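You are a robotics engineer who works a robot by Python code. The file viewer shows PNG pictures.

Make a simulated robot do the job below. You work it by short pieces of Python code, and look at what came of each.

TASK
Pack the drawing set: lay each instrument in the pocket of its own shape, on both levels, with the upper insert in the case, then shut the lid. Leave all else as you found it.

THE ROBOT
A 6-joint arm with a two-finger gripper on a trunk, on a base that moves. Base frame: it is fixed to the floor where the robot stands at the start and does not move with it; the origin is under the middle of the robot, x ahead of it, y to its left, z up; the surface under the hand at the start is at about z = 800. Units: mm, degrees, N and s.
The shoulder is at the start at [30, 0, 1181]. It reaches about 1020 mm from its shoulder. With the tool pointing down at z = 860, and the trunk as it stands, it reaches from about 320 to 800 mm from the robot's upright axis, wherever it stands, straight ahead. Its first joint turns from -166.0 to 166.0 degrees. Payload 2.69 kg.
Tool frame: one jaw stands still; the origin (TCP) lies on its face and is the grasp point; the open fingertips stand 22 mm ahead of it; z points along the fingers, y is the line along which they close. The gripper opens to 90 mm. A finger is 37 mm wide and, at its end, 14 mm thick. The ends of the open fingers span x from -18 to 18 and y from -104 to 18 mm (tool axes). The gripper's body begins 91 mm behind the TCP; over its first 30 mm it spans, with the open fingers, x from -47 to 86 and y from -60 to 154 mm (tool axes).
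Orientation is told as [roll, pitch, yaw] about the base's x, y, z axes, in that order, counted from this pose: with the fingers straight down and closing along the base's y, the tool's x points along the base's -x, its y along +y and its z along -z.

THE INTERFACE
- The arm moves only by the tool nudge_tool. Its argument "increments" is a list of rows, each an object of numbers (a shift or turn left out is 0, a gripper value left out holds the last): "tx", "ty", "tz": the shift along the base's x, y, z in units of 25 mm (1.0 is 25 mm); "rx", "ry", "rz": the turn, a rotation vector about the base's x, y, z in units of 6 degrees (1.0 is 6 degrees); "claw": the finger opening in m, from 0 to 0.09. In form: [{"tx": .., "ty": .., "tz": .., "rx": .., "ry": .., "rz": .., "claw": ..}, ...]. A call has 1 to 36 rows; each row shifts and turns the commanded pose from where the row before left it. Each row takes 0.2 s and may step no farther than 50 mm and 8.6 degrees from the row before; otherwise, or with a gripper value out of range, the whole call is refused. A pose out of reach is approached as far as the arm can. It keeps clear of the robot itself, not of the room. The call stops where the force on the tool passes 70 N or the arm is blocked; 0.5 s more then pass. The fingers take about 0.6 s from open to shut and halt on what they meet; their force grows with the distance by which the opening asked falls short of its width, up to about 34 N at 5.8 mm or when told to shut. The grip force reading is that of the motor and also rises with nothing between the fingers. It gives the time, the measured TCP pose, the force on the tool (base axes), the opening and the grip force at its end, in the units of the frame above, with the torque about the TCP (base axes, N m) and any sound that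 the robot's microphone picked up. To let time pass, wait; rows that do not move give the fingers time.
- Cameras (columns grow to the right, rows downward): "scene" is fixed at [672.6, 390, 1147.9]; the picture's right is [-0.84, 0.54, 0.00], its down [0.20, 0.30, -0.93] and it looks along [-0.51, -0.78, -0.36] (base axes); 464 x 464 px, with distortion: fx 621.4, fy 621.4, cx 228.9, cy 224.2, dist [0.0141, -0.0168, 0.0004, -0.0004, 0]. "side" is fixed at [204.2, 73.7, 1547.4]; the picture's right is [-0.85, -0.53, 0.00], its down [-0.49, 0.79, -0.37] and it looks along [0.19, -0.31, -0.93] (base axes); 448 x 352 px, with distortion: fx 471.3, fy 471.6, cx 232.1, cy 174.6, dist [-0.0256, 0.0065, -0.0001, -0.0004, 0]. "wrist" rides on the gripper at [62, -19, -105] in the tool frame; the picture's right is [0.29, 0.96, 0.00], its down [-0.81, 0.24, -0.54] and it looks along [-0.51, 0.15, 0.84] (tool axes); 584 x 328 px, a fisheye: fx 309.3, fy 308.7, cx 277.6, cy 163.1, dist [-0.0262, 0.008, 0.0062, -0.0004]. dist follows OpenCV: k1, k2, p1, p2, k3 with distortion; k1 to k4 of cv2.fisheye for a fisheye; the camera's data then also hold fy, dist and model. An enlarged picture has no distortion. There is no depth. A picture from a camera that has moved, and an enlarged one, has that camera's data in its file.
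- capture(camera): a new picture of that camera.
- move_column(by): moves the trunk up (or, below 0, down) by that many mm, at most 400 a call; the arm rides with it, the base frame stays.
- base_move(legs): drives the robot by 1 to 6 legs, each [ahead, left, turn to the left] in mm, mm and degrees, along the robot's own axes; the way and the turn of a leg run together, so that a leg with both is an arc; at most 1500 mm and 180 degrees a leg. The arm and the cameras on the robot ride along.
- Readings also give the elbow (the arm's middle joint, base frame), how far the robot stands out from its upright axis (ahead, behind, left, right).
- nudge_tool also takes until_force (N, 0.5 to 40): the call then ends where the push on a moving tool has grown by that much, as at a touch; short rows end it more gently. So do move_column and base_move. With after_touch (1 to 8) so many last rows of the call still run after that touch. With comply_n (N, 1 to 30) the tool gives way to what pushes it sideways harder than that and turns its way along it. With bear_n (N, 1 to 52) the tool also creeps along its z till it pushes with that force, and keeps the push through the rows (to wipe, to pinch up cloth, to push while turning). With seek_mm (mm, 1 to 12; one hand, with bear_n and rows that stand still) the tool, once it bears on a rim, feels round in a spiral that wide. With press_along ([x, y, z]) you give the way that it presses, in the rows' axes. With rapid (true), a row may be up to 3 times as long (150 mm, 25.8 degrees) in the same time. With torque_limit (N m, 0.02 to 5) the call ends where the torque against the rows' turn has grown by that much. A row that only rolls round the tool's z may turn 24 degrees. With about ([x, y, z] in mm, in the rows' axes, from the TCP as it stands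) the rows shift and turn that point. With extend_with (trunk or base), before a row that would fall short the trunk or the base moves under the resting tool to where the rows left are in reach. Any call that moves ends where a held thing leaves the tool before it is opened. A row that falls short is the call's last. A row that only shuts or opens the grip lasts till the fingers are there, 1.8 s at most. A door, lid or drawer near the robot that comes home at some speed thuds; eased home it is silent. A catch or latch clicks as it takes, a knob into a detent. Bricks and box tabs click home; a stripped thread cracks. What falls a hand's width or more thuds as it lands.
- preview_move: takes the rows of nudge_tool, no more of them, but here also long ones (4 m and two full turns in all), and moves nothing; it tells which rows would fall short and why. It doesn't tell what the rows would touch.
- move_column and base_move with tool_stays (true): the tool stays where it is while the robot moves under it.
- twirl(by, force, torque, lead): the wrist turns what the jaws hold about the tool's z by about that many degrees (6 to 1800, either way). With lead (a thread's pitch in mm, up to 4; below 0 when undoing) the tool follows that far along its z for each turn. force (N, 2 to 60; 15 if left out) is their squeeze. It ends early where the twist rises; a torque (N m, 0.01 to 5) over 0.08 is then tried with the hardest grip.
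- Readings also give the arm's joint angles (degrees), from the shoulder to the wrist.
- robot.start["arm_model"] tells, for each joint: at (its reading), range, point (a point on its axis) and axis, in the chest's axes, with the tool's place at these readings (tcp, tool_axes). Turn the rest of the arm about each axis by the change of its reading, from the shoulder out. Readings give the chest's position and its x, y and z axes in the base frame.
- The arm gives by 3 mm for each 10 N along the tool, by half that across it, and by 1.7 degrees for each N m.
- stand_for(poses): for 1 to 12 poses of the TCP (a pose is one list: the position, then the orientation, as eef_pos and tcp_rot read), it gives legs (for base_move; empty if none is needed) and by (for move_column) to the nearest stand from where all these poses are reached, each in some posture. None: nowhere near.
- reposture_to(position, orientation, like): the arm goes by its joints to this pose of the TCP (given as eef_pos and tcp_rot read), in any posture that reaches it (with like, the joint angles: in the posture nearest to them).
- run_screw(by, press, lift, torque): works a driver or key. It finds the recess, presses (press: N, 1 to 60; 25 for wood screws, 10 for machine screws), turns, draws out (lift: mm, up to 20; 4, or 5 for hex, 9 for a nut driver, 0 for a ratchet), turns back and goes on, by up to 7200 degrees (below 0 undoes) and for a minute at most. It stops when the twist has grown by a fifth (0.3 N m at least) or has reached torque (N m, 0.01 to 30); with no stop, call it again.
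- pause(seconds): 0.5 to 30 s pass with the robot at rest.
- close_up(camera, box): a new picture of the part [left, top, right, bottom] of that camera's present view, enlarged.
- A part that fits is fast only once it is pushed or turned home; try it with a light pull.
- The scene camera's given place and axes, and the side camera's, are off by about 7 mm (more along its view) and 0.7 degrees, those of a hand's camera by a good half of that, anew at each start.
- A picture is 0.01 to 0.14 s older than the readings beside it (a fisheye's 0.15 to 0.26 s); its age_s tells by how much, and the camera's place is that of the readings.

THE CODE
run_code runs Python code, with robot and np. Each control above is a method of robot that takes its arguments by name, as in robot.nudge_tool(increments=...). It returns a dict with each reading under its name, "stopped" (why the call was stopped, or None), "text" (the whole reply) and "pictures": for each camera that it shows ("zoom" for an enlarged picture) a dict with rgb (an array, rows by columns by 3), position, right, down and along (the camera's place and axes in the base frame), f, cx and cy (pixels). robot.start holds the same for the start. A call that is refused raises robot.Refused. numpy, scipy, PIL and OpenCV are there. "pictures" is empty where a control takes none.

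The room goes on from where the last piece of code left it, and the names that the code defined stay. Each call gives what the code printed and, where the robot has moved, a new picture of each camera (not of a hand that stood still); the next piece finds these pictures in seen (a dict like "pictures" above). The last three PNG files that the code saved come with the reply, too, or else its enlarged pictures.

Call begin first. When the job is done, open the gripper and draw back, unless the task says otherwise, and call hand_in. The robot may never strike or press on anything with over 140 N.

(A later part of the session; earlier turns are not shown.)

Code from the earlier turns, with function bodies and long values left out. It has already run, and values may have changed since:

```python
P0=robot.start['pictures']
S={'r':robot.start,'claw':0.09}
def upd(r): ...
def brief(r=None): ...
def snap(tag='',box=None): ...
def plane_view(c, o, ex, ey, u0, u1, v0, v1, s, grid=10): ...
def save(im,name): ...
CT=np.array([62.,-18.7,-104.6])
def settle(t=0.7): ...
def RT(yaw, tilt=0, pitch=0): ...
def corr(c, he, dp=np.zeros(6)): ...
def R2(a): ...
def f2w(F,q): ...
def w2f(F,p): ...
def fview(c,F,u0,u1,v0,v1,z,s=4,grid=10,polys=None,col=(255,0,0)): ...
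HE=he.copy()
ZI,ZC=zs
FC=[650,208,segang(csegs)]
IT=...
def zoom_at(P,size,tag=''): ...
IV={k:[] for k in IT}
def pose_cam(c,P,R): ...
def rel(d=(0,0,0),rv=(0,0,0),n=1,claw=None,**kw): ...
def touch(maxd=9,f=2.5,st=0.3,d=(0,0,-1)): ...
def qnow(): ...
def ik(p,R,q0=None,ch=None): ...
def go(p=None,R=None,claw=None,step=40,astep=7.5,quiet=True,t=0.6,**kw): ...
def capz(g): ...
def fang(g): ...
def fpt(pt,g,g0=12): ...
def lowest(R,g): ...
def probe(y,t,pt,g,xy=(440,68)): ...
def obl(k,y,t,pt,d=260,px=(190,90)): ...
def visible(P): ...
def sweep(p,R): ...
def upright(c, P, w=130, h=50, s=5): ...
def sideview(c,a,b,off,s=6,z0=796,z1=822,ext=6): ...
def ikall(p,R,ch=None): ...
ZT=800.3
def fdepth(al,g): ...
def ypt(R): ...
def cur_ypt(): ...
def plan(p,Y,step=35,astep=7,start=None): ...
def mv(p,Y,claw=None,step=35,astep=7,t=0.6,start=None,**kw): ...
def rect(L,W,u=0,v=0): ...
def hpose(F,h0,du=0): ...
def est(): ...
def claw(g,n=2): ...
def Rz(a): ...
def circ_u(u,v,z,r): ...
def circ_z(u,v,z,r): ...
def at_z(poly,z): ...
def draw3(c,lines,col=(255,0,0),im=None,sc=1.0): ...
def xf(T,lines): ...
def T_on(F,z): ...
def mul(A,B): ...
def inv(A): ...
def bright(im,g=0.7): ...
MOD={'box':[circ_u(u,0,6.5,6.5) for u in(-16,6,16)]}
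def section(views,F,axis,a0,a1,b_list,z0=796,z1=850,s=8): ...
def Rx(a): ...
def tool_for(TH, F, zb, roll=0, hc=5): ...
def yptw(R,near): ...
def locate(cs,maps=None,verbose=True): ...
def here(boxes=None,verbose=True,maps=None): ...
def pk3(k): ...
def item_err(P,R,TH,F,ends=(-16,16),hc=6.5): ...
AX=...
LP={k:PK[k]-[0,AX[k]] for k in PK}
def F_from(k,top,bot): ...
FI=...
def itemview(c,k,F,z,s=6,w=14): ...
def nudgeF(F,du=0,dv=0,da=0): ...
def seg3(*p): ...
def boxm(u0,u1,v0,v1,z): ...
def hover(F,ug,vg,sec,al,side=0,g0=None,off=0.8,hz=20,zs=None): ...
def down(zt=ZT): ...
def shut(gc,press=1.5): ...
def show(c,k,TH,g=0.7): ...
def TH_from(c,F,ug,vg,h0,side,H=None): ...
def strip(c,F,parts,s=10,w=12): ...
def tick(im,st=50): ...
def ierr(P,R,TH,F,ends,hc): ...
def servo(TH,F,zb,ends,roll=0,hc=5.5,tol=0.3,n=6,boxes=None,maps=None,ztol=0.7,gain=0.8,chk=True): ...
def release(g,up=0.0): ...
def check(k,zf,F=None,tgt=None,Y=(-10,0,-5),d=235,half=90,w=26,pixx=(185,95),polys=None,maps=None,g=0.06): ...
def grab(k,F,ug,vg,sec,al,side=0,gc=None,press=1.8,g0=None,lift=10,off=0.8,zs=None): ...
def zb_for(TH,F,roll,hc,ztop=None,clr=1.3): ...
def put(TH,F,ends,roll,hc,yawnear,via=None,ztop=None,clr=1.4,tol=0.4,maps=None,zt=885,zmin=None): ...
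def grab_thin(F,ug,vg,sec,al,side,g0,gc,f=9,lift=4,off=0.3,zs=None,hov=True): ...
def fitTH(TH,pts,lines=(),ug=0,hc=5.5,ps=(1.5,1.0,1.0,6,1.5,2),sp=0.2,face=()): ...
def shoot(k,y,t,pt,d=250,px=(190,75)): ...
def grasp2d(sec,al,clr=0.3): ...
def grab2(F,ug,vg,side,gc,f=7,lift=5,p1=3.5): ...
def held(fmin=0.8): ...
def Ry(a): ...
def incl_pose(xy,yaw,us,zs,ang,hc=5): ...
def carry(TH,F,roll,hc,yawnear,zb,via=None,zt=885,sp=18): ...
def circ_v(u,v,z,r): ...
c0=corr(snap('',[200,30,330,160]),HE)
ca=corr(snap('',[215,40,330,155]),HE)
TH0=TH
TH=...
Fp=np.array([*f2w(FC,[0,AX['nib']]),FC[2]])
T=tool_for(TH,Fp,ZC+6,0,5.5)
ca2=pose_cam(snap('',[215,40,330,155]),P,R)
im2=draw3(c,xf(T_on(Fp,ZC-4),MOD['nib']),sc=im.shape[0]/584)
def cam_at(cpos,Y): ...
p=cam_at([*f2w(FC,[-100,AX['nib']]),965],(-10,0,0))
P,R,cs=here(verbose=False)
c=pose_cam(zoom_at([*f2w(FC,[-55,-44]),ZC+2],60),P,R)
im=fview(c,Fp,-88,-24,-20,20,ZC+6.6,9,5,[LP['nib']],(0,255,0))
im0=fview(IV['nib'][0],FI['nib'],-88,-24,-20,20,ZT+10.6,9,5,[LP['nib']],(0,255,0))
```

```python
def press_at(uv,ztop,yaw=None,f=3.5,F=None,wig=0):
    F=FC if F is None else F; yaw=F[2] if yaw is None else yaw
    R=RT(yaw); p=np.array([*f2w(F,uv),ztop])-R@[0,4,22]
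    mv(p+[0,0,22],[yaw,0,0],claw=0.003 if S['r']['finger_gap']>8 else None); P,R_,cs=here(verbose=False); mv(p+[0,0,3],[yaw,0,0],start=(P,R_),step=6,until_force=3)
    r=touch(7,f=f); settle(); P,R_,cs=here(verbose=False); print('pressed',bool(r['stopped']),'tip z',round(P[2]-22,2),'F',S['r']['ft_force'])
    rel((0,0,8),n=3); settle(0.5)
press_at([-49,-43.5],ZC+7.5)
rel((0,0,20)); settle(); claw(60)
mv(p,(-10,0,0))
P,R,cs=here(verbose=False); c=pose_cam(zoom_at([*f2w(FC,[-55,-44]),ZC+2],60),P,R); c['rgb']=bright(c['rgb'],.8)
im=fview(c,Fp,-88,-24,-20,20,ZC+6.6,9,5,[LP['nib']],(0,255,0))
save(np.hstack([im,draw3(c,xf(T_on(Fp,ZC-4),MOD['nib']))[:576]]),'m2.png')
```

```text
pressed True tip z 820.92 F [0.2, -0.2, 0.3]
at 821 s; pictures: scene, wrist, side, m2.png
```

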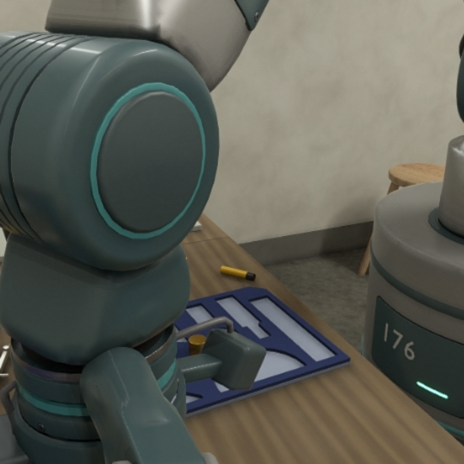

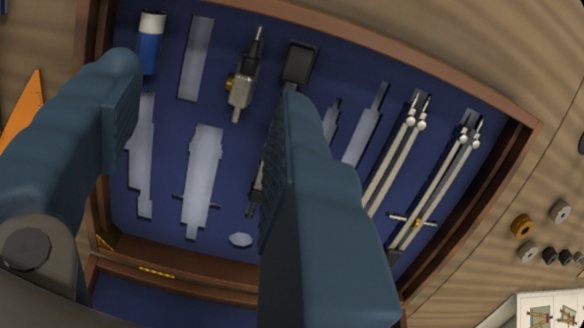

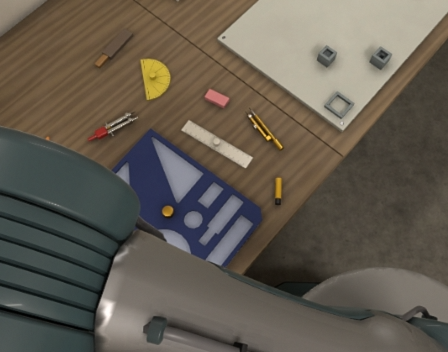

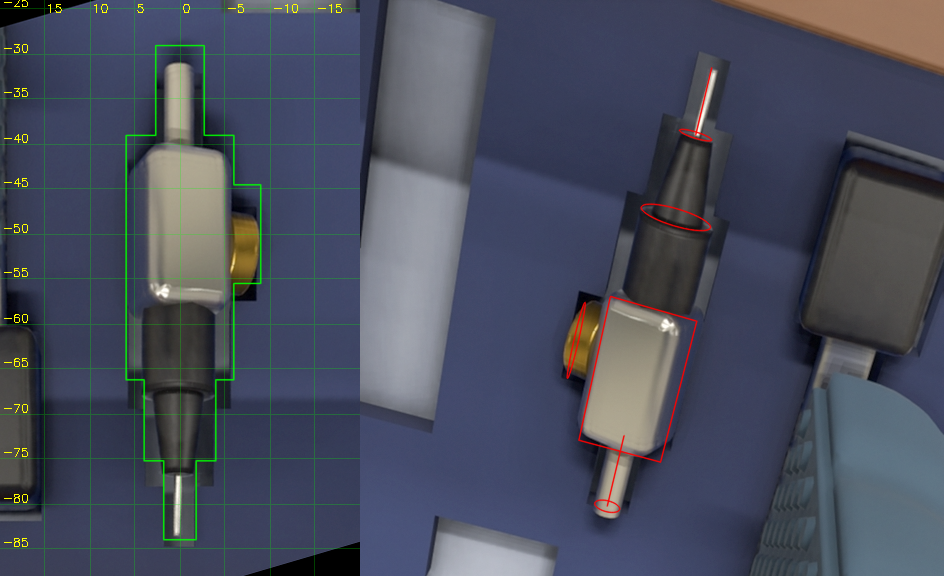

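```python
def wipe_at(uv,ztop,duv,yaw=None,f=2.0,F=None,bear=3):
    F=FC if F is None else F; yaw=F[2] if yaw is None else yaw
    R=RT(yaw); p=np.array([*f2w(F,uv),ztop])-R@[0,4,22]
    mv(p+[0,0,22],[yaw,0,0],claw=0.003 if S['r']['finger_gap']>8 else None); P,R_,cs=here(verbose=False); mv(p+[0,0,2.5],[yaw,0,0],start=(P,R_),step=6,until_force=3)
    r=touch(7,f=f); settle(); P,R_,cs=here(verbose=False); print('touch',bool(r['stopped']),'tip z',round(P[2]-22,2),w2f(F,P))
    d=R2(F[2])@np.array(duv,float); r=rel((*d,0),n=8,bear_n=bear); brief(); settle(); P,R_,cs=here(verbose=False); print('after: tip z',round(P[2]-22,2),w2f(F,P))
    rel((0,0,8),n=4); settle(0.5)
wipe_at([-49,-43.5],820.5,[0,2.3])
rel((0,0,20)); settle(); claw(60)
mv(p,(-10,0,0))
P,R,cs=here(verbose=False); c=pose_cam(zoom_at([*f2w(FC,[-55,-44]),ZC+2],60),P,R); c['rgb']=bright(c['rgb'],.8)
im=fview(c,Fp,-88,-24,-20,20,ZC+6.6,9,5,[LP['nib']],(0,255,0))
save(np.hstack([im,draw3(c,xf(T_on(Fp,ZC-4),MOD['nib']))[:576]]),'m2.png')
```

```text
touch True tip z 820.63 [-48.8404159 -47.8443681]
t 829.3 pos [595.9, 170.2, 843.1] rot [-0.1, -0.1, -9.3] F [-0.9, -1.9, 4.4] T [-0.01, -0.02, 0.0] gap 2.8 gf 0.0 stop None
after: tip z 820.91 [-48.81853855 -46.0332627 ]
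at 836 s; pictures: scene, wrist, side, m2.png
```

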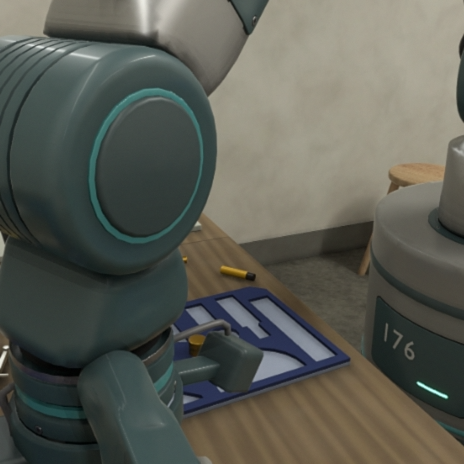

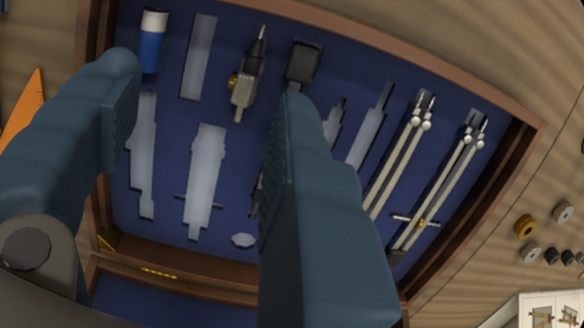

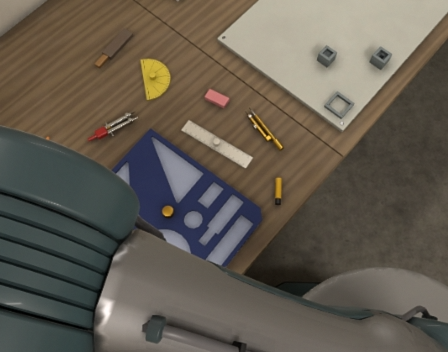

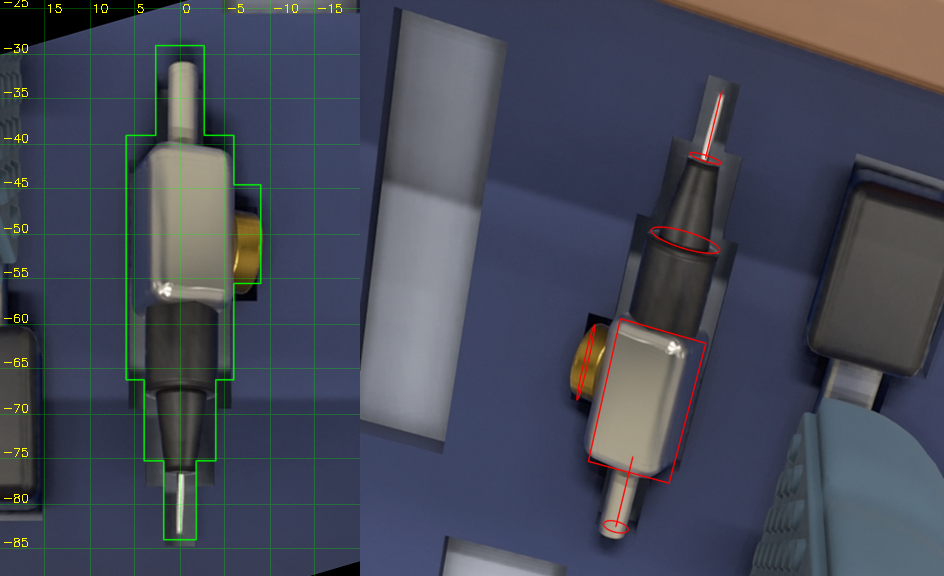

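```python
c=IV['nib'][0]; q=w2f(FI['nib'],c['position']); print('camera in item frame',q,c['position'][2]-ZT, 'lateral slope',q[1]/(c['position'][2]-ZT-6))
q=w2f(FI['nib'],c0['position']); print(q,c0['position'][2]-ZT,q[1]/(c0['position'][2]-ZT-6))
ims=[fview(c,FI['nib'],-88,-24,-14,10,ZT+6,10,5),fview(c0,FI['nib'],-88,-24,-14,10,ZT+6,10,5)]
cs_=P0['scene']
save(np.hstack(ims),'m1.png')
```

```text
camera in item frame [ -8.32434536 -49.21073697] 266.442005142389 lateral slope -0.18895084509080942
[-103.35387298  -51.68252301] 134.03949794729465 -0.4036451551370687
at 836 s; pictures: m1.png
```

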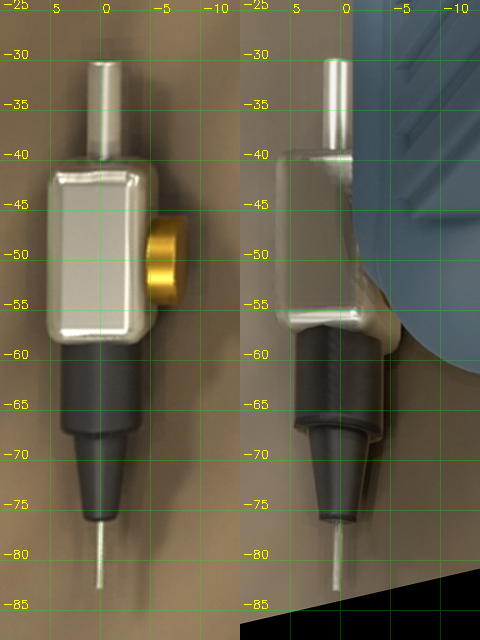

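```python
mv([600,186,900],(-10,0,0)); mv([600,186,900],(170,0,0),claw=0.06)
Y=(170.4,0,20); p=cam_at([*f2w(FC,[75,AX['nib']]),945],Y); print(p,w2f(FC,p))
mv(p,Y)
P,R,cs=here(verbose=True); c=pose_cam(zoom_at([*f2w(FC,[-50,-44]),ZC+2],40),P,R); c['rgb']=bright(c['rgb'],.7)
im=plane_view(c,np.array([*f2w(FC,[-40,AX['nib']]),ZC]),np.array([*(R2(FC[2])@[0,1]),0]),np.array([0,0,-1.]),-15,15,-30,10,15,grid=5)
save(np.hstack([im[:584],c['rgb']]),'m2.png')
```

```text
[624.48860263 152.09409328 863.18105127] [-15.83201664 -59.37717618]
loc [624.13 153.24 862.36] [170.21  -0.37  19.84] d [-0.01  0.77  0.36  0.05  0.01 -0.36] sd [0.09 0.05 0.05] n 437 res 0.12
at 845 s; pictures: scene, wrist, side, m2.png
```

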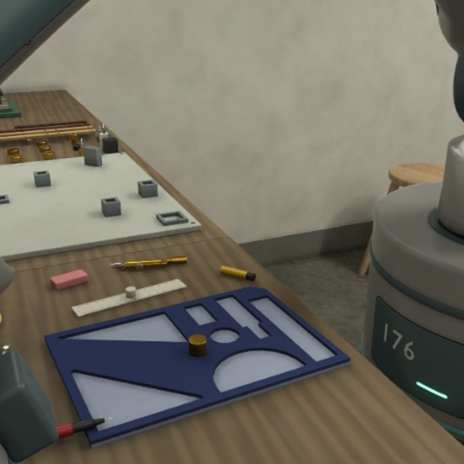

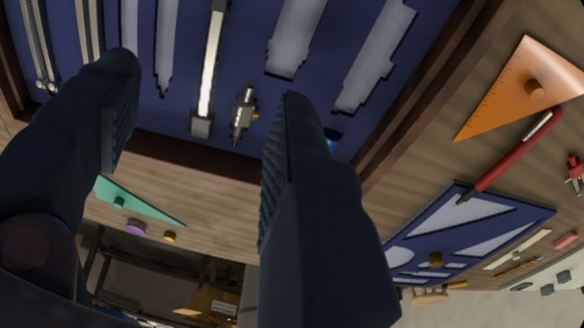

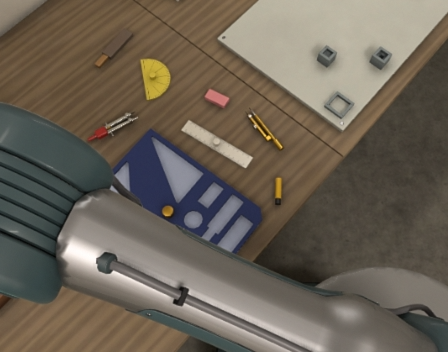

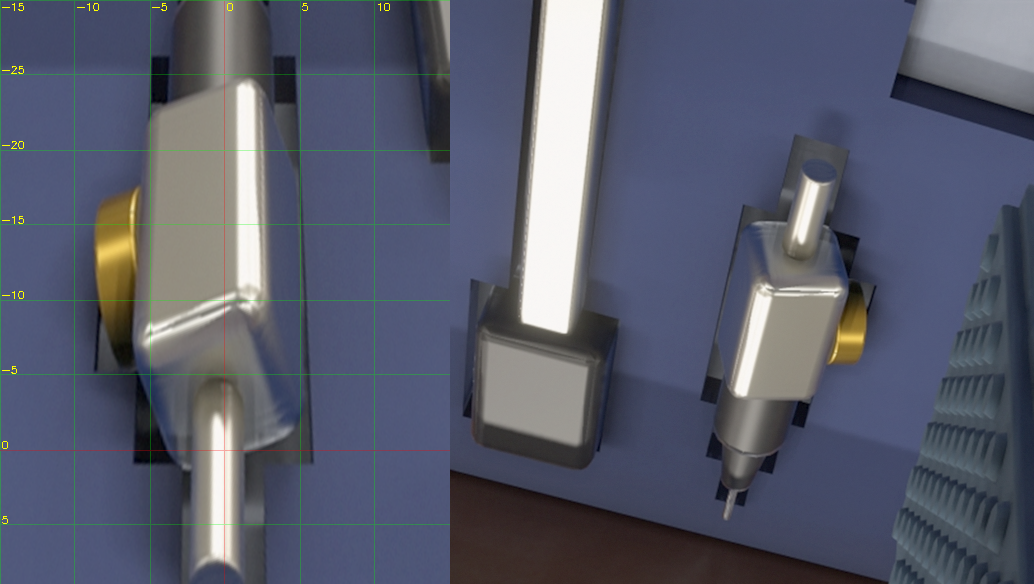

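```python
def servo_pt(ptool,target,Y,tol=0.3,n=4,maps=None):
    R=RT(*Y)
    for i in range(n+1):
        P,R_,cs=here(verbose=False,maps=maps); e=np.asarray(target)-(P+R_@ptool)
        if np.abs(e).max()<tol or i==n: break
        rel(e*(0.8 if np.linalg.norm(e)<1.5 else 1),n=max(1,int(np.linalg.norm(e)/2)+1),until_force=3); settle()
    print('  pt err',np.round(-e,2),S['nloc']); return P,R_
mv([620,165,900],(170,0,0)); mv([610,170,890],(-9.6,15,0),claw=0.016)
Y=(FC[2],15,0); R=RT(*Y); tip=np.array([0,0,22.])
t0=np.array([*f2w(FC,[-40,-36.0]),ZC+1.3])
mv(t0-R@tip+[0,0,14],Y); servo_pt(tip,t0+[0,0,14],Y,0.5,2)
r=rel((0,0,-14),n=14,until_force=2.5); print(r['stopped']); settle()
servo_pt(tip,t0,Y)
d=R2(FC[2])@[0,-3.3]; r=rel((*d,0),n=11,until_force=2.5); print(r['stopped']); settle()
P,R_,cs=here(verbose=False); q=P+R_@tip; print(w2f(FC,q),q[2]-ZC)
za=snap('',[215,40,330,155])
rel((*(-d*0.5),3),n=3); rel((0,0,25),n=3); settle(); claw(60)
p=cam_at([*f2w(FC,[-100,AX['nib']]),965],(-10,0,0)); mv(p,(-10,0,0))
P,R,cs=here(verbose=False); c=pose_cam(zoom_at([*f2w(FC,[-55,-44]),ZC+2],60),P,R); c['rgb']=bright(c['rgb'],.8)
im=fview(c,Fp,-88,-24,-20,20,ZC+6.6,9,5,[LP['nib']],(0,255,0))
save(np.hstack([im,draw3(c,xf(T_on(Fp,ZC-4),MOD['nib']))[:576],bright(za['rgb'])[:576]]),'m2.png')
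```

```text
pt err [ 0.45 -0.    0.21] (298, 0.13)
None
  pt err [0.52 0.43 0.44] (392, 0.14)
None
[-40.30574381 -39.40796563] 1.388566887263437
at 872 s; pictures: scene, wrist, side, m2.png
```

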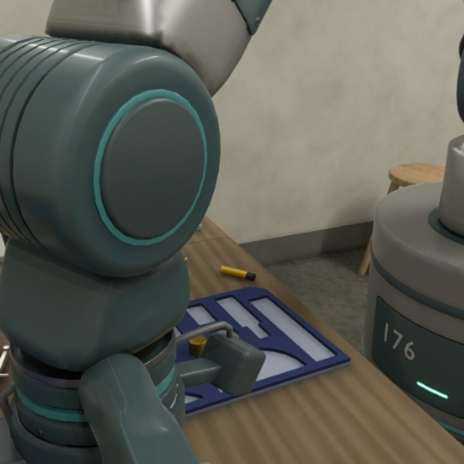

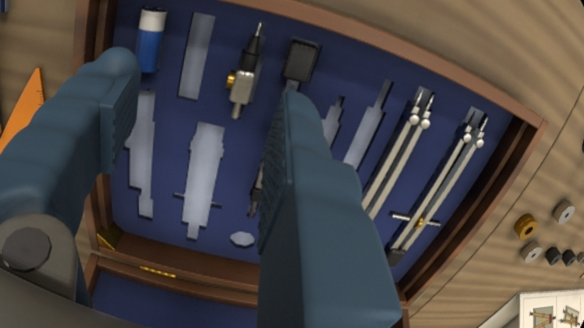

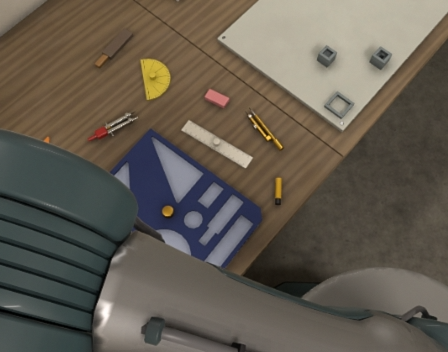

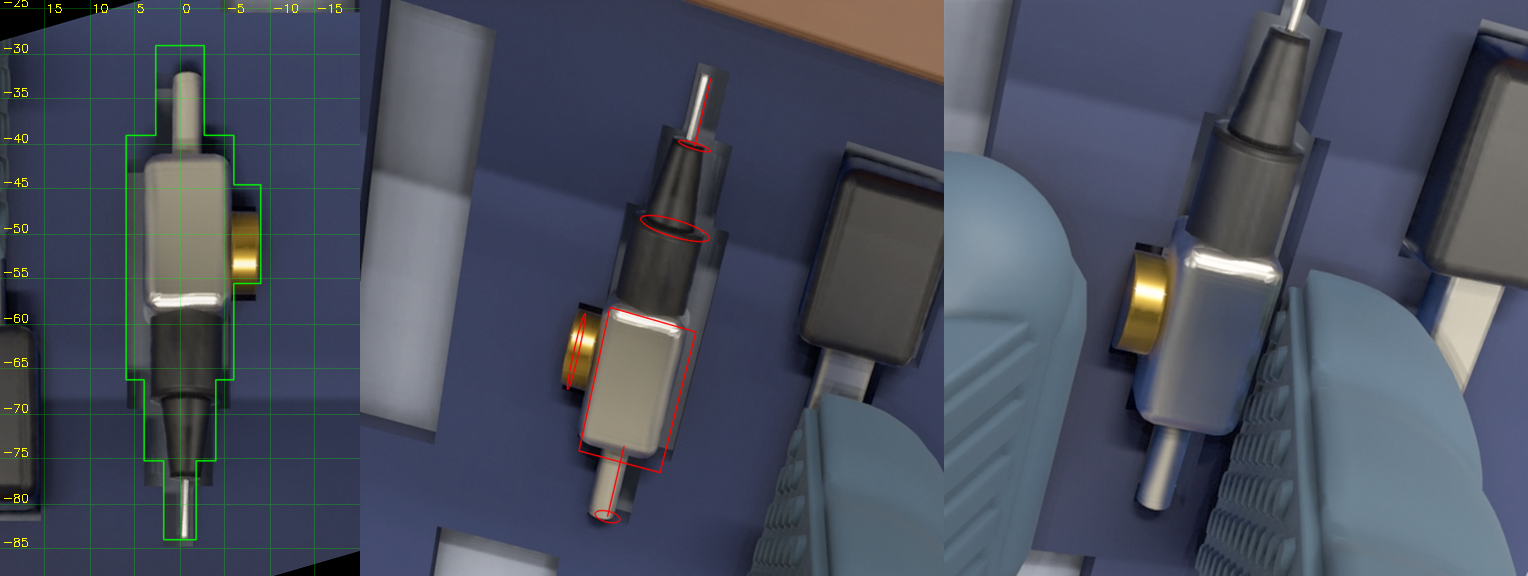

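```python
mv([450,-50,930],[10,0]); mv([330,-170,930],[0,0,-15],claw=0.07)
P,R,cs=here(); c=pose_cam(zoom_at([285,-175,805],120),P,R)
Ft=np.array([282,-191.9,29.0])   # frame: v points to the black end
G=grasp2d(('b',46,0,10),4.5) if False else None
save(fview(c,Ft,-45,45,-65,65,ZT+6,7,10,[rect(10,46),rect(37,17,3,23+9.5),rect(45,25,3,-23-6-12.5)]),'m1.png')
print(w2f(Ft,c['position']),c['position'][2])
```

```text
loc [ 329.31 -170.66  933.46] [ -0.06  -0.03 -15.02] d [ 0.61  0.19 -0.08 -0.02 -0.04  0.04] sd [0.17 0.12 0.23] n 237 res 0.08
[20.38897054 -4.21366464] 1052.6038679885203
at 878 s; pictures: scene, wrist, side, m1.png
```

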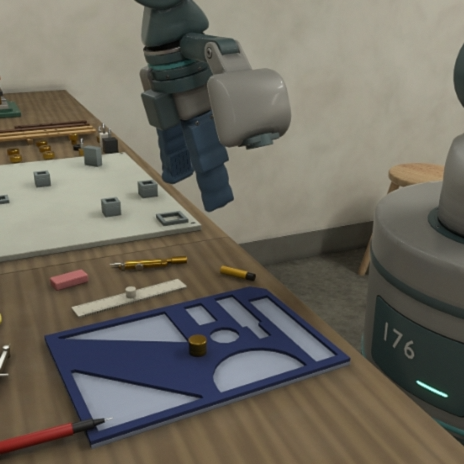

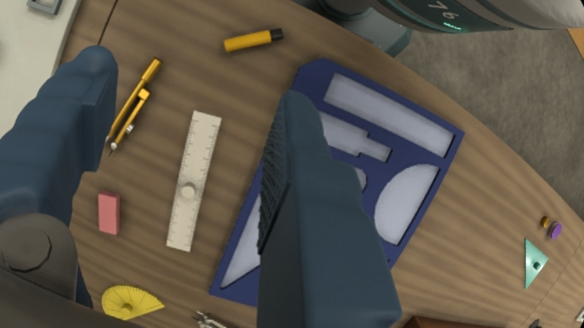

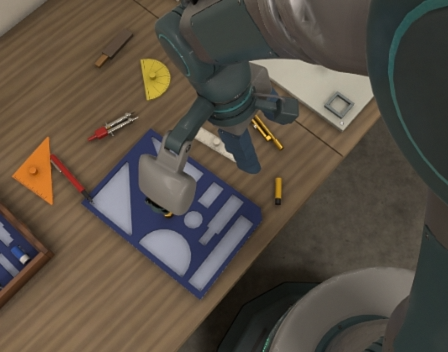

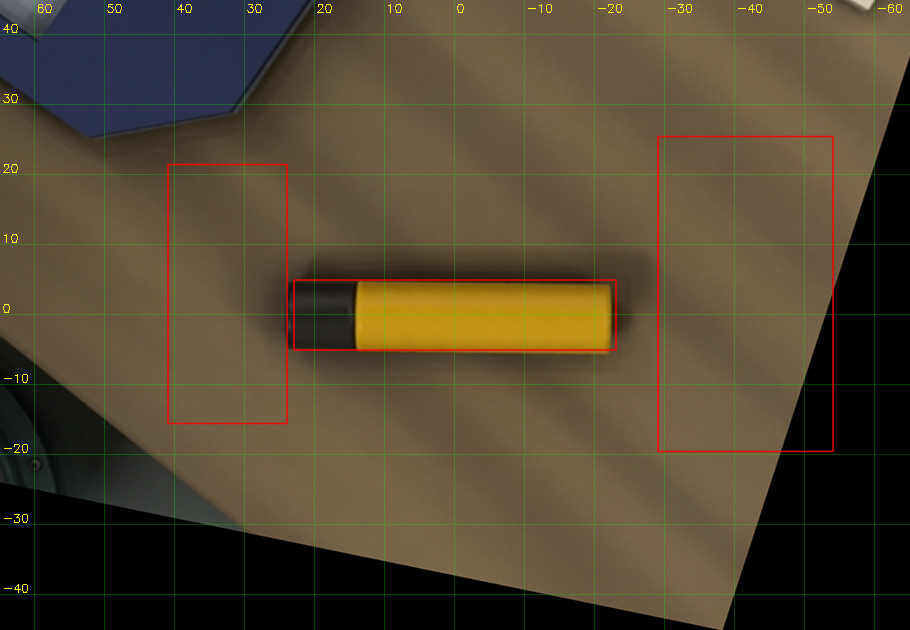

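```python
def grasp2d_b(w,z0,z1,al,clr=0.3):
    c,s=np.cos(np.radians(al)),np.sin(np.radians(al))
    for g in np.arange(88,-1,-0.1):
        H=max(fdepth(al,g))+clr; y,z=capz(g); ch=y*c+z*s; cz=H-(z*c-y*s)
        h0=(H-z1)*s/c-w/2; dx=h0-w/2-ch; dz=max(0,cz-z1)
        if np.hypot(max(dx,0),dz)-7<=0: break
    a,b=fdepth(al,g); return dict(g=g,H=H,h0=h0,beta=np.degrees(np.arctan2(dz,dx)),cz=cz,cf=H-a,cm=H-b)
_g3=grasp2d
def grasp2d(sec,al,clr=0.3): return grasp2d_b(sec[1],sec[2],sec[3],al,clr) if sec[0]=='b' else _g3(sec,al,clr)
Fg=np.array([*f2w(Ft,[-0.3,0.7]),28.4]); Ftube=np.array([*Fg[:2],Fg[2]-90])
MOD['tube']=[circ_u(u,0,5,5) for u in(-23,-13.3,23)]
hover(Fg,2,0,('b',46,0,10),4.3,zs=880,g0=53,off=1.3)
P,R,cs=here(); print(P[:2]-S['pick']['xy'])
K=S['pick']; mv([*K['xy'],ZT+25],[Fg[2],4.3],start=(P,R),step=5,until_force=4)
r=touch(6,f=2.2); settle(); P,R,cs=here(); print(bool(r['stopped']),P[2]-ZT,P[:2]-K['xy'])
rel((0,0,0.4)); claw(44,3); settle(); brief()
c1=corr(snap('',[100,30,330,260]),HE)
r=rel((0,0,10),n=5); print(r['stopped']); settle(); brief(); S['gheld']=S['r']['finger_gap']; S['stop']=None
Tg=TH_from(c1,Fg,2,0,K['G']['h0'],0); TH=mul(Tg,T_on([0,0,-90],0))
ca=corr(snap('',[165,60,295,190]),HE)
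save(show(ca,'tube',TH),'m2.png')
```

```text
{'g': 46.0, 'H': 22.2, 'h0': -22.1, 'beta': 0.0, 'cz': 7.8, 'cf': 0.3, 'cm': 0.4} g0 53
loc [ 271.15 -169.27  841.69] [28.18  4.27  0.51] d [ 0.2  -0.08 -0.41 -0.02 -0.02  0.07] sd [0.09 0.09 0.18] n 282 res 0.16
[-0.88313475  0.64224807]
loc [ 271.24 -169.69  822.08] [28.73  4.25  0.03] d [ 0.45 -0.05  0.39 -0.06 -0.01 -0.04] sd [0.12 0.13 0.21] n 196 res 0.17
True 21.775912251091654 [-0.79874173  0.22743256]
t 888.5 pos [272.2, -169.4, 822.5] rot [4.4, 0.0, 28.8] F [-0.3, -0.5, 0.0] T [0.01, -0.01, -0.02] gap 45.1 gf 9.0 stop None
None
t 890.5 pos [273.3, -169.3, 834.1] rot [4.4, 0.0, 28.8] F [-0.5, -0.3, 0.0] T [-0.02, 0.03, -0.01] gap 45.1 gf 9.2 stop None
at 891 s; pictures: scene, wrist, side, m2.png
```

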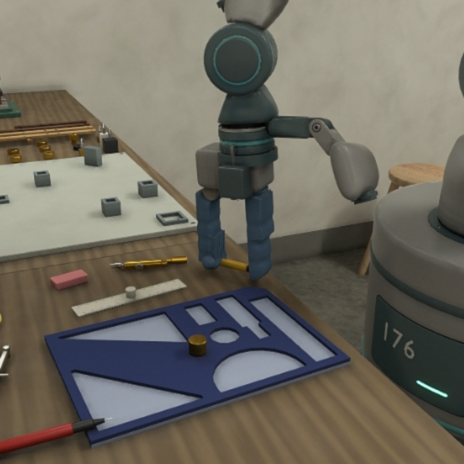

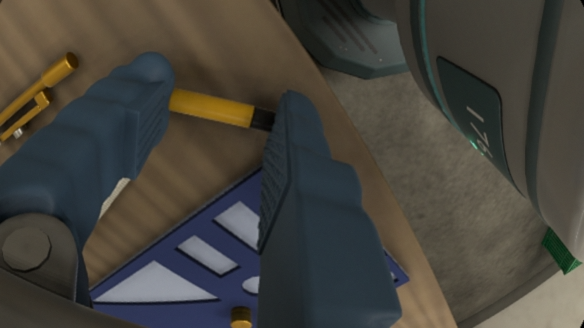

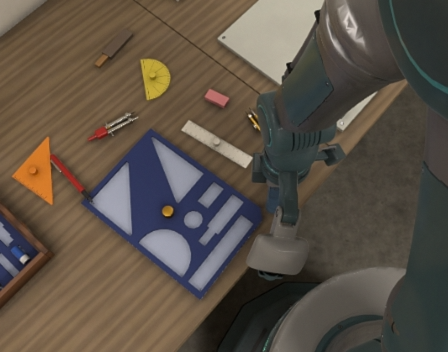

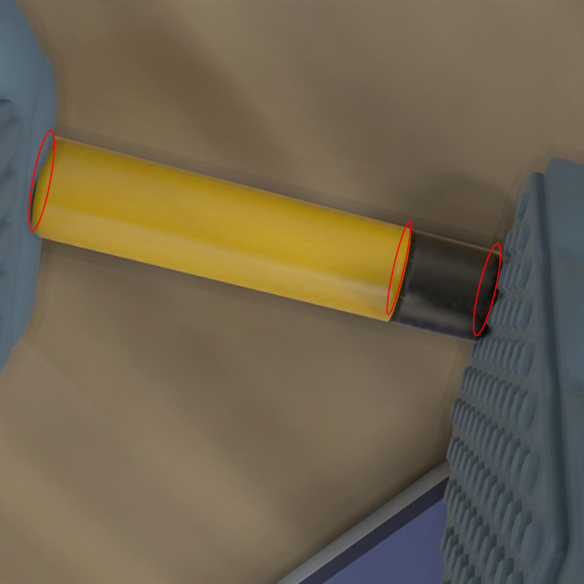

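```python
TH=(TH[0]+[-0.6,0,0],TH[1])
Fp=np.array([*f2w(FC,[-57.05+8.5,AX['tube']]),FC[2]])
T=tool_for(TH,Fp,ZC+6,0,5); print(T[0],ypt(T[1]),w2f(FC,T[0]))
mv([330,-170,855],[29,4.3],step=12); held()
P,R,cs=put(TH,Fp,(-23,23),0,5,80,via=(480,40),zt=866,clr=1.4,tol=0.5)
brief()
ca2=pose_cam(snap('',[130,20,330,220]),P,R)
save(draw3(ca2,[pk3('tube')],(0,255,0),show(ca2,'tube',TH)),'m2.png')
```

```text
[568.37744079 148.92895998 840.02207275] [8.04011945e+01 4.42393110e+00 1.43075354e-02] [-70.62981467 -71.85443076]
zb 1.03
t 906.6 pos [568.5, 148.8, 838.3] rot [4.5, 0.2, 80.8] F [-0.2, -0.1, 0.3] T [-0.02, -0.01, 0.01] gap 45.1 gf 9.8 stop None
  err [[-0.58, -0.59, 0.13], [-0.58, -0.62, 0.1]] rv [ 0.19 -0.07  0.04] (519, 0.22)
  err [[0.14, -0.43, 0.1], [0.14, -0.46, 0.08]] rv [ 0.19 -0.06  0.05] (514, 0.21)
None
  err [[0.09, -0.09, 0.11], [0.09, -0.12, 0.09]] rv [ 0.17 -0.05  0.03] (488, 0.22)
t 910.8 pos [569.8, 148.7, 835.0] rot [4.5, 0.2, 80.8] F [-0.9, 0.9, 0.2] T [0.02, 0.03, 0.01] gap 45.1 gf 9.4 stop None
at 911 s; pictures: scene, wrist, side, m2.png
```

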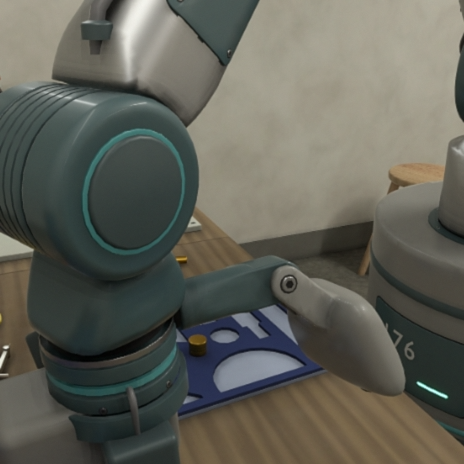

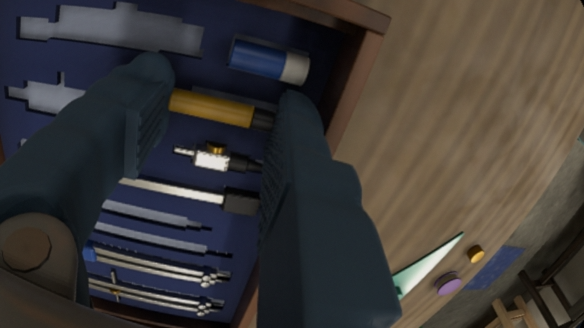

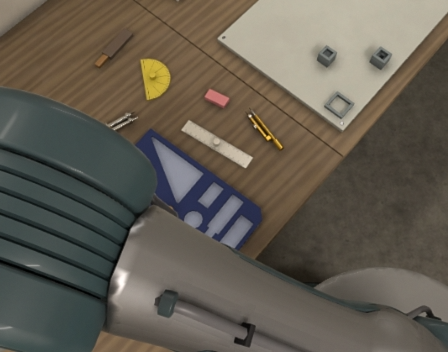

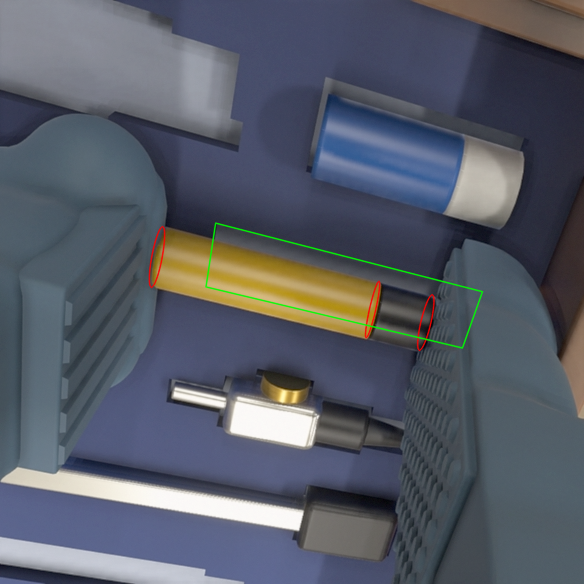

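```python
S['gheld']=None
release(50)
z0=snap('',[130,20,330,220])
d=R2(FC[2])@[1,0]
rel((0,0,5),n=3); rel((*(d*4),20),n=3); settle()
al=25; Y=(FC[2]+90,al,0); R=RT(*Y)
y_,z_=capz(32); capc=np.array([0,y_,z_])
cz=max(fdepth(al,32))-(-(R@capc)[2])+1.6; print('cap height',cz)
t0=np.array([*f2w(FC,[-25.5+7+2.5,AX['tube']+1.5]),ZC+cz])
mv(t0-R@capc+[0,0,16],Y,claw=0.032); servo_pt(capc,t0+[0,0,16],Y,0.6,2)
r=rel((0,0,-16),n=14,until_force=2.5); print(r['stopped']); settle()
P,R_=servo_pt(capc,t0,Y,0.5,2); z1=snap('',[130,20,330,220])
r=rel((*(-d*11.2),0),n=22,until_force=2.5); print(r['stopped']); settle(); brief()
P,R_,cs=here(verbose=False); print(w2f(FC,P+R_@capc)-[7,0]); z2=pose_cam(snap('',[130,20,330,220]),P,R_)
save(np.hstack([bright(z0['rgb']),bright(z1['rgb']),draw3(dict(z2,rgb=bright(z2['rgb'])),[pk3('tube')],(0,255,0))]),'m2.png')
```

```text
t 912.1 pos [569.7, 148.5, 833.8] rot [4.2, -0.2, 80.7] F [0.6, 0.0, -0.7] T [-0.01, -0.01, 0.01] gap 50.2 gf 0.0 stop None
cap height 8.999999999999995
  pt err [ 0.23 -0.22 -0.1 ] (560, 0.19)
None
  pt err [-0.08 -0.18 -0.15] (497, 0.24)
None
t 929.7 pos [580.8, 146.2, 847.3] rot [25.4, 0.2, 80.5] F [-0.4, -1.3, 1.0] T [-0.02, -0.01, 0.0] gap 32.1 gf 0.1 stop None
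[-34.46809424 -72.32030889]
at 930 s; pictures: scene, wrist, side, m2.png
```

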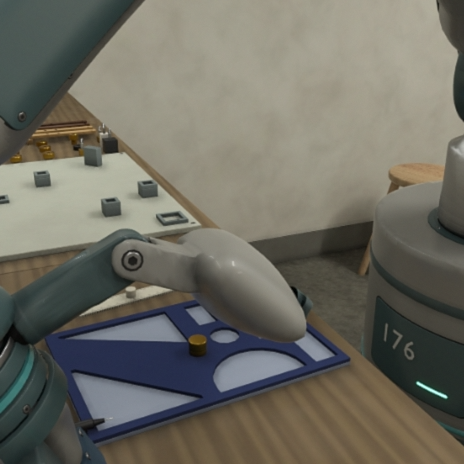

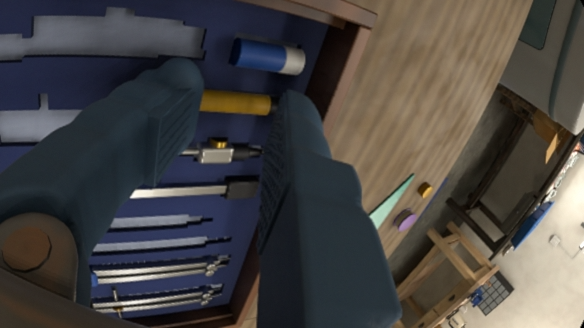

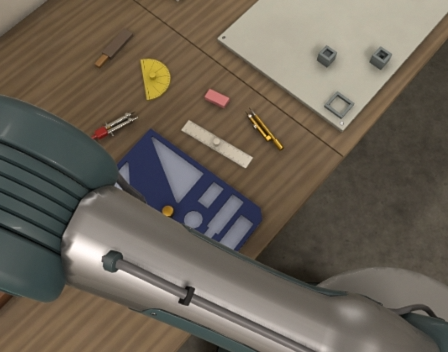

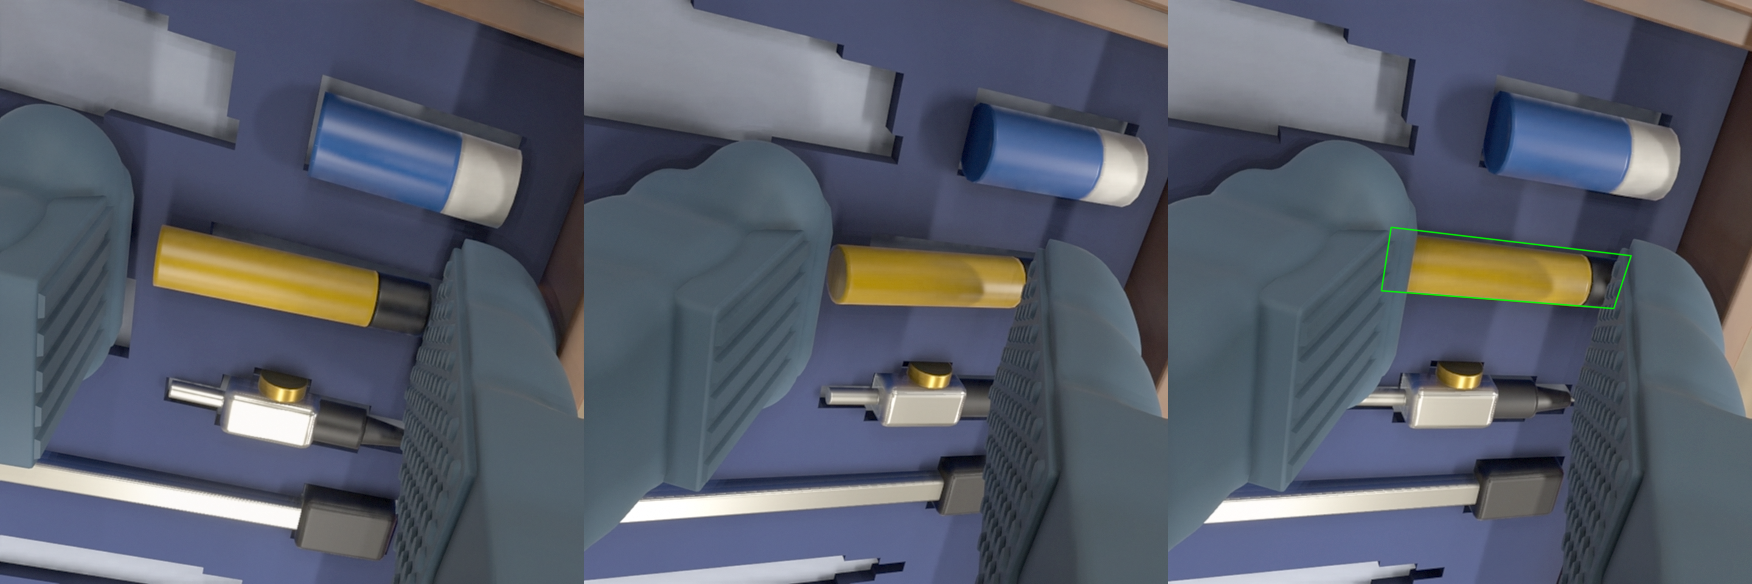

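```python
rel((*(d*2),2),n=2); rel((0,0,30),n=3); settle()
mv([580,146,900],[60,15]); mv([450,-150,900],[0,10],claw=0.07)
IT['drop']=(358,-283,125)
c=shoot('drop',-23.5,0,-15,d=215,px=(185,90))
F=FI['drop']; print(w2f(F,c['position']),c['position'][2]-ZT)
save(np.hstack([fview(c,F,-40,72,-22,12,ZT+z,8,5,[LP['drop']]) for z in (5.5,10)]+[fview(IV['drop'][2],F,-40,72,-22,12,ZT+5.5,8,5,[LP['drop']])]),'m1.png')
print(w2f(F,IV['drop'][2]['position']),IV['drop'][2]['position'][2]-ZT)
```

```text
[ 39.05025038 -45.95863472] 215.09685181425107
[ 135.85910255 -223.63049542] 162.187669744142
at 940 s; pictures: scene, wrist, side, m1.png
```

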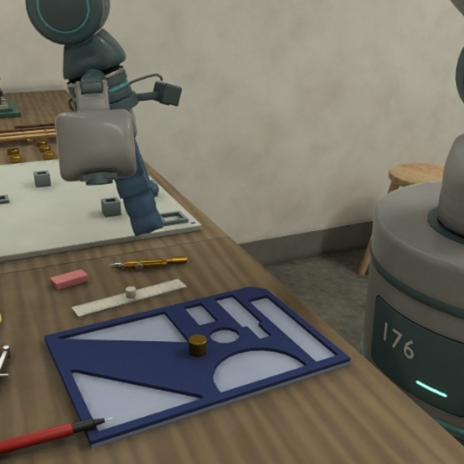

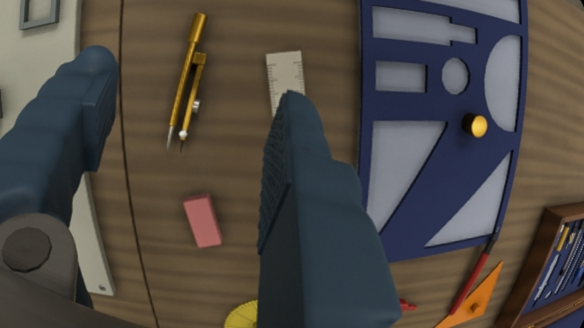

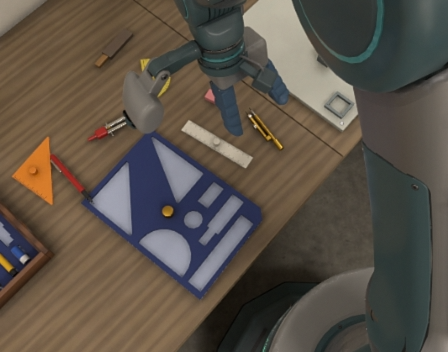

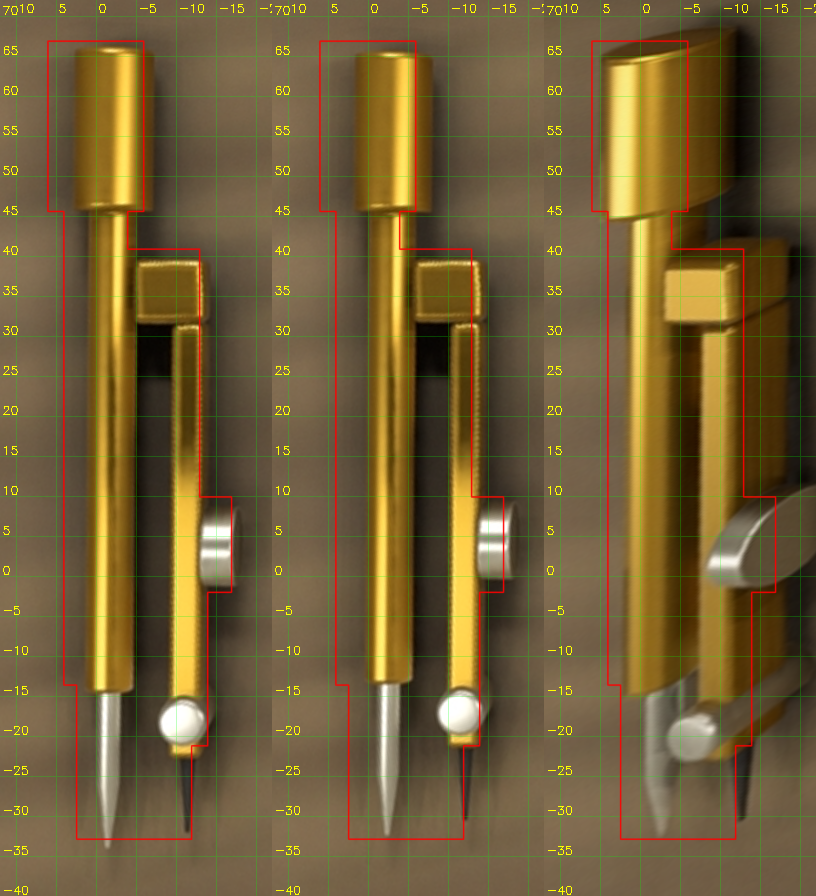

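```python
FI['drop']=nudgeF(FI['drop'],0,-1.3,-0.45); F=FI['drop'].copy(); F[2]-=360
MOD['drop']=[circ_u(65.8,0,5,5),circ_u(46,0,5,5),circ_u(-14,0,5,3),boxm(31.8,39.7,-12,-3,8.2),boxm(-22,31.8,-11.8,-8.2,7.4),circ_v(3.9,-16,5,5),circ_z(-17.5,-10,10.3,2.9),seg3([-14,0,5],[-33.9,0,5]),seg3([-22,-10,5],[-32,-10,5])]
secD=('m',(12,8.2),(0,5,3))
for al in [20,22,24,26]: print(al,{k:round(float(v),1) for k,v in grasp2d(secD,al).items()})
hover(F,28.3,0,secD,22,180,g0=15.5,off=0.0,zs=880,hz=16)
P,R,cs=here(boxes=([330,0,584,254],))
c0=corr(snap('',[190,20,350,180]),HE); c0['rgb']=bright(c0['rgb'])
save(draw3(c0,xf(T_on(F,ZT),MOD['drop'])),'m1.png'); print(c0['P'],S['pick']['xy'])
```

```text
20 {'g': 12.6, 'H': 21.0, 'h0': -7.4, 'beta': 23.7, 'cz': 9.0, 'cf': 0.3, 'cm': 1.6, 'fa': 12.3, 'fm': 31.4}
22 {'g': 13.1, 'H': 20.7, 'h0': -6.9, 'beta': 16.8, 'cz': 7.9, 'cf': 0.3, 'cm': 0.3, 'fa': 13.1, 'fm': 25.7}
24 {'g': 12.4, 'H': 21.3, 'h0': -6.2, 'beta': 20.0, 'cz': 8.4, 'cf': 1.2, 'cm': 0.3, 'fa': 15.7, 'fm': 28.4}
26 {'g': 11.7, 'H': 21.9, 'h0': -5.3, 'beta': 23.1, 'cz': 8.9, 'cf': 2.1, 'cm': 0.3, 'fa': 18.2, 'fm': 30.9}
{'g': 13.1, 'H': 20.7, 'h0': -6.9, 'beta': 16.8, 'cz': 7.9, 'cf': 0.3, 'cm': 0.3, 'fa': 13.1, 'fm': 25.7} g0 15.5
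loc [ 352.71 -271.27  837.73] [-24.2   22.     0.13] d [-0.26  0.48  0.47 -0.06 -0.06  0.01] sd [0.17 0.22 0.23] n 448 res 0.14
[ 352.97013173 -271.74231961  837.26215039] [ 352.04231624 -271.75394   ]
at 943 s; pictures: scene, wrist, side, m1.png
```

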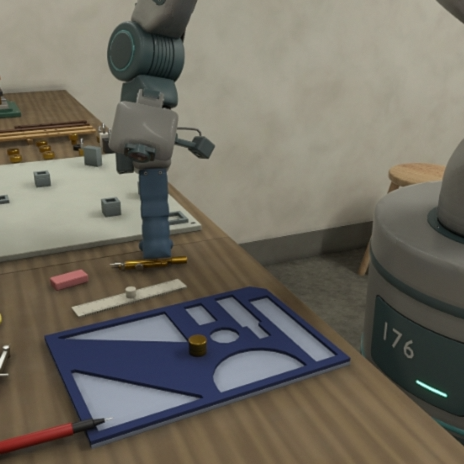

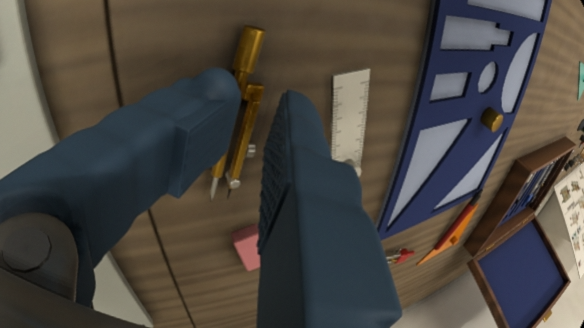

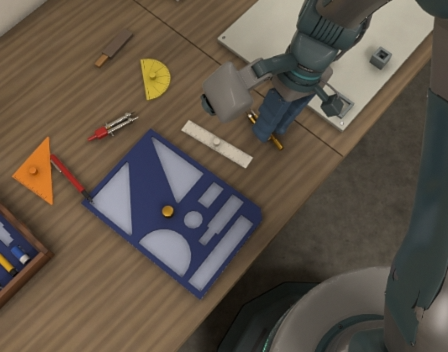

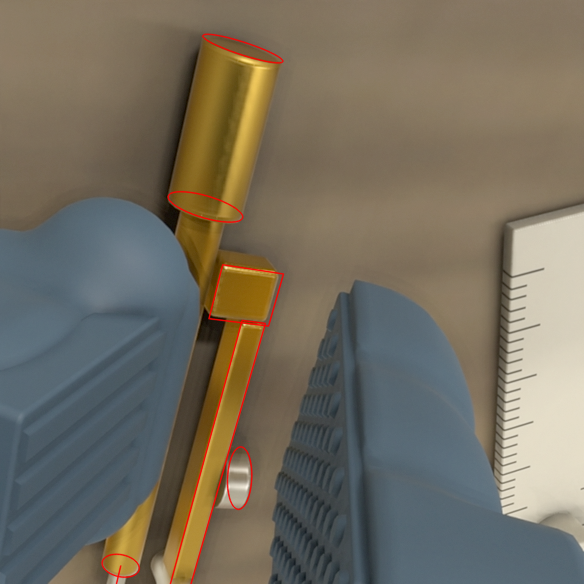

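```python
def trim(xy,z,tol=0.5,n=3,boxes=None):
    for i in range(n+1):
        P,R,cs=here(boxes=boxes,verbose=False); e=np.array([*xy,z])-P
        if (np.abs(e[:2]).max()<tol and abs(e[2])<1.2) or i==n: break
        rel(e*(0.8 if np.linalg.norm(e)<1.5 else 1),n=max(1,int(np.linalg.norm(e)/2)+1),until_force=4); settle()
    print('trim',np.round(-e,1),S['nloc'])
K=S['pick']; BX=([330,0,584,254],); K['xy']=K['xy']+[-0.26,0.48]
H0=max(fdepth(22,S['r']['finger_gap']))
trim(K['xy'],ZT+H0+11,boxes=BX); r=rel((0,0,-7.5),n=8,until_force=3); print(r['stopped']); settle(); trim(K['xy'],ZT+H0+3.5,boxes=BX)
r=touch(7,f=2.2); settle(); P,R,cs=here(boxes=BX); print(P[2]-ZT,H0,P[:2]-K['xy'])
z0=snap('',[190,20,350,180])
r=upd(robot.nudge_tool(increments=[{'tz':-0.5/25}]*5+[{},{'claw':0.0112},{},{},{}])); brief(); settle()
P,R,cs=here(boxes=BX); print('H',P[2]-ZT); c1=pose_cam(snap('',[190,20,350,180]),P,R)
r=rel((0,0,6),n=6); print(r['stopped']); settle(); brief(); S['gheld']=S['r']['finger_gap']; S['stop']=None
TH=TH_from(c1,F,28.3,0,K['G']['h0'],180)
ca=corr(snap('',[215,30,320,135]),HE); cb=corr(snap('',[185,130,295,240]),HE)
save(np.hstack([show(ca,'drop',TH),show(cb,'drop',TH)]),'m2.png')
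```

```text
trim [ 0.   0.1 -0.7] (420, 0.13)
None
trim [-0.2 -0.5 -0.8] (389, 0.15)
loc [ 351.05 -271.28  823.34] [-24.25  21.91   0.12] d [ 0.34  0.79  0.67 -0.09 -0.01 -0.  ] sd [0.17 0.23 0.21] n 444 res 0.13
23.04189360810085 22.113322733244075 [-0.73540456 -0.00667076]
t 953.8 pos [351.4, -272.2, 821.3] rot [21.7, 0.1, -24.2] F [-0.8, 0.4, 6.9] T [-0.01, 0.05, 0.0] gap 12.0 gf 2.7 stop None
loc [ 351.38 -271.48  822.46] [-2.428e+01  2.171e+01  2.000e-02] d [-0.24  0.27  0.46 -0.03 -0.07  0.  ] sd [0.17 0.23 0.21] n 442 res 0.13
H 22.162384107271805
None
t 956.7 pos [351.6, -271.2, 826.9] rot [21.7, 0.1, -24.2] F [0.4, -0.5, 0.0] T [-0.01, 0.02, 0.0] gap 11.2 gf 0.0 stop None
at 957 s; pictures: scene, wrist, side, m2.png
```

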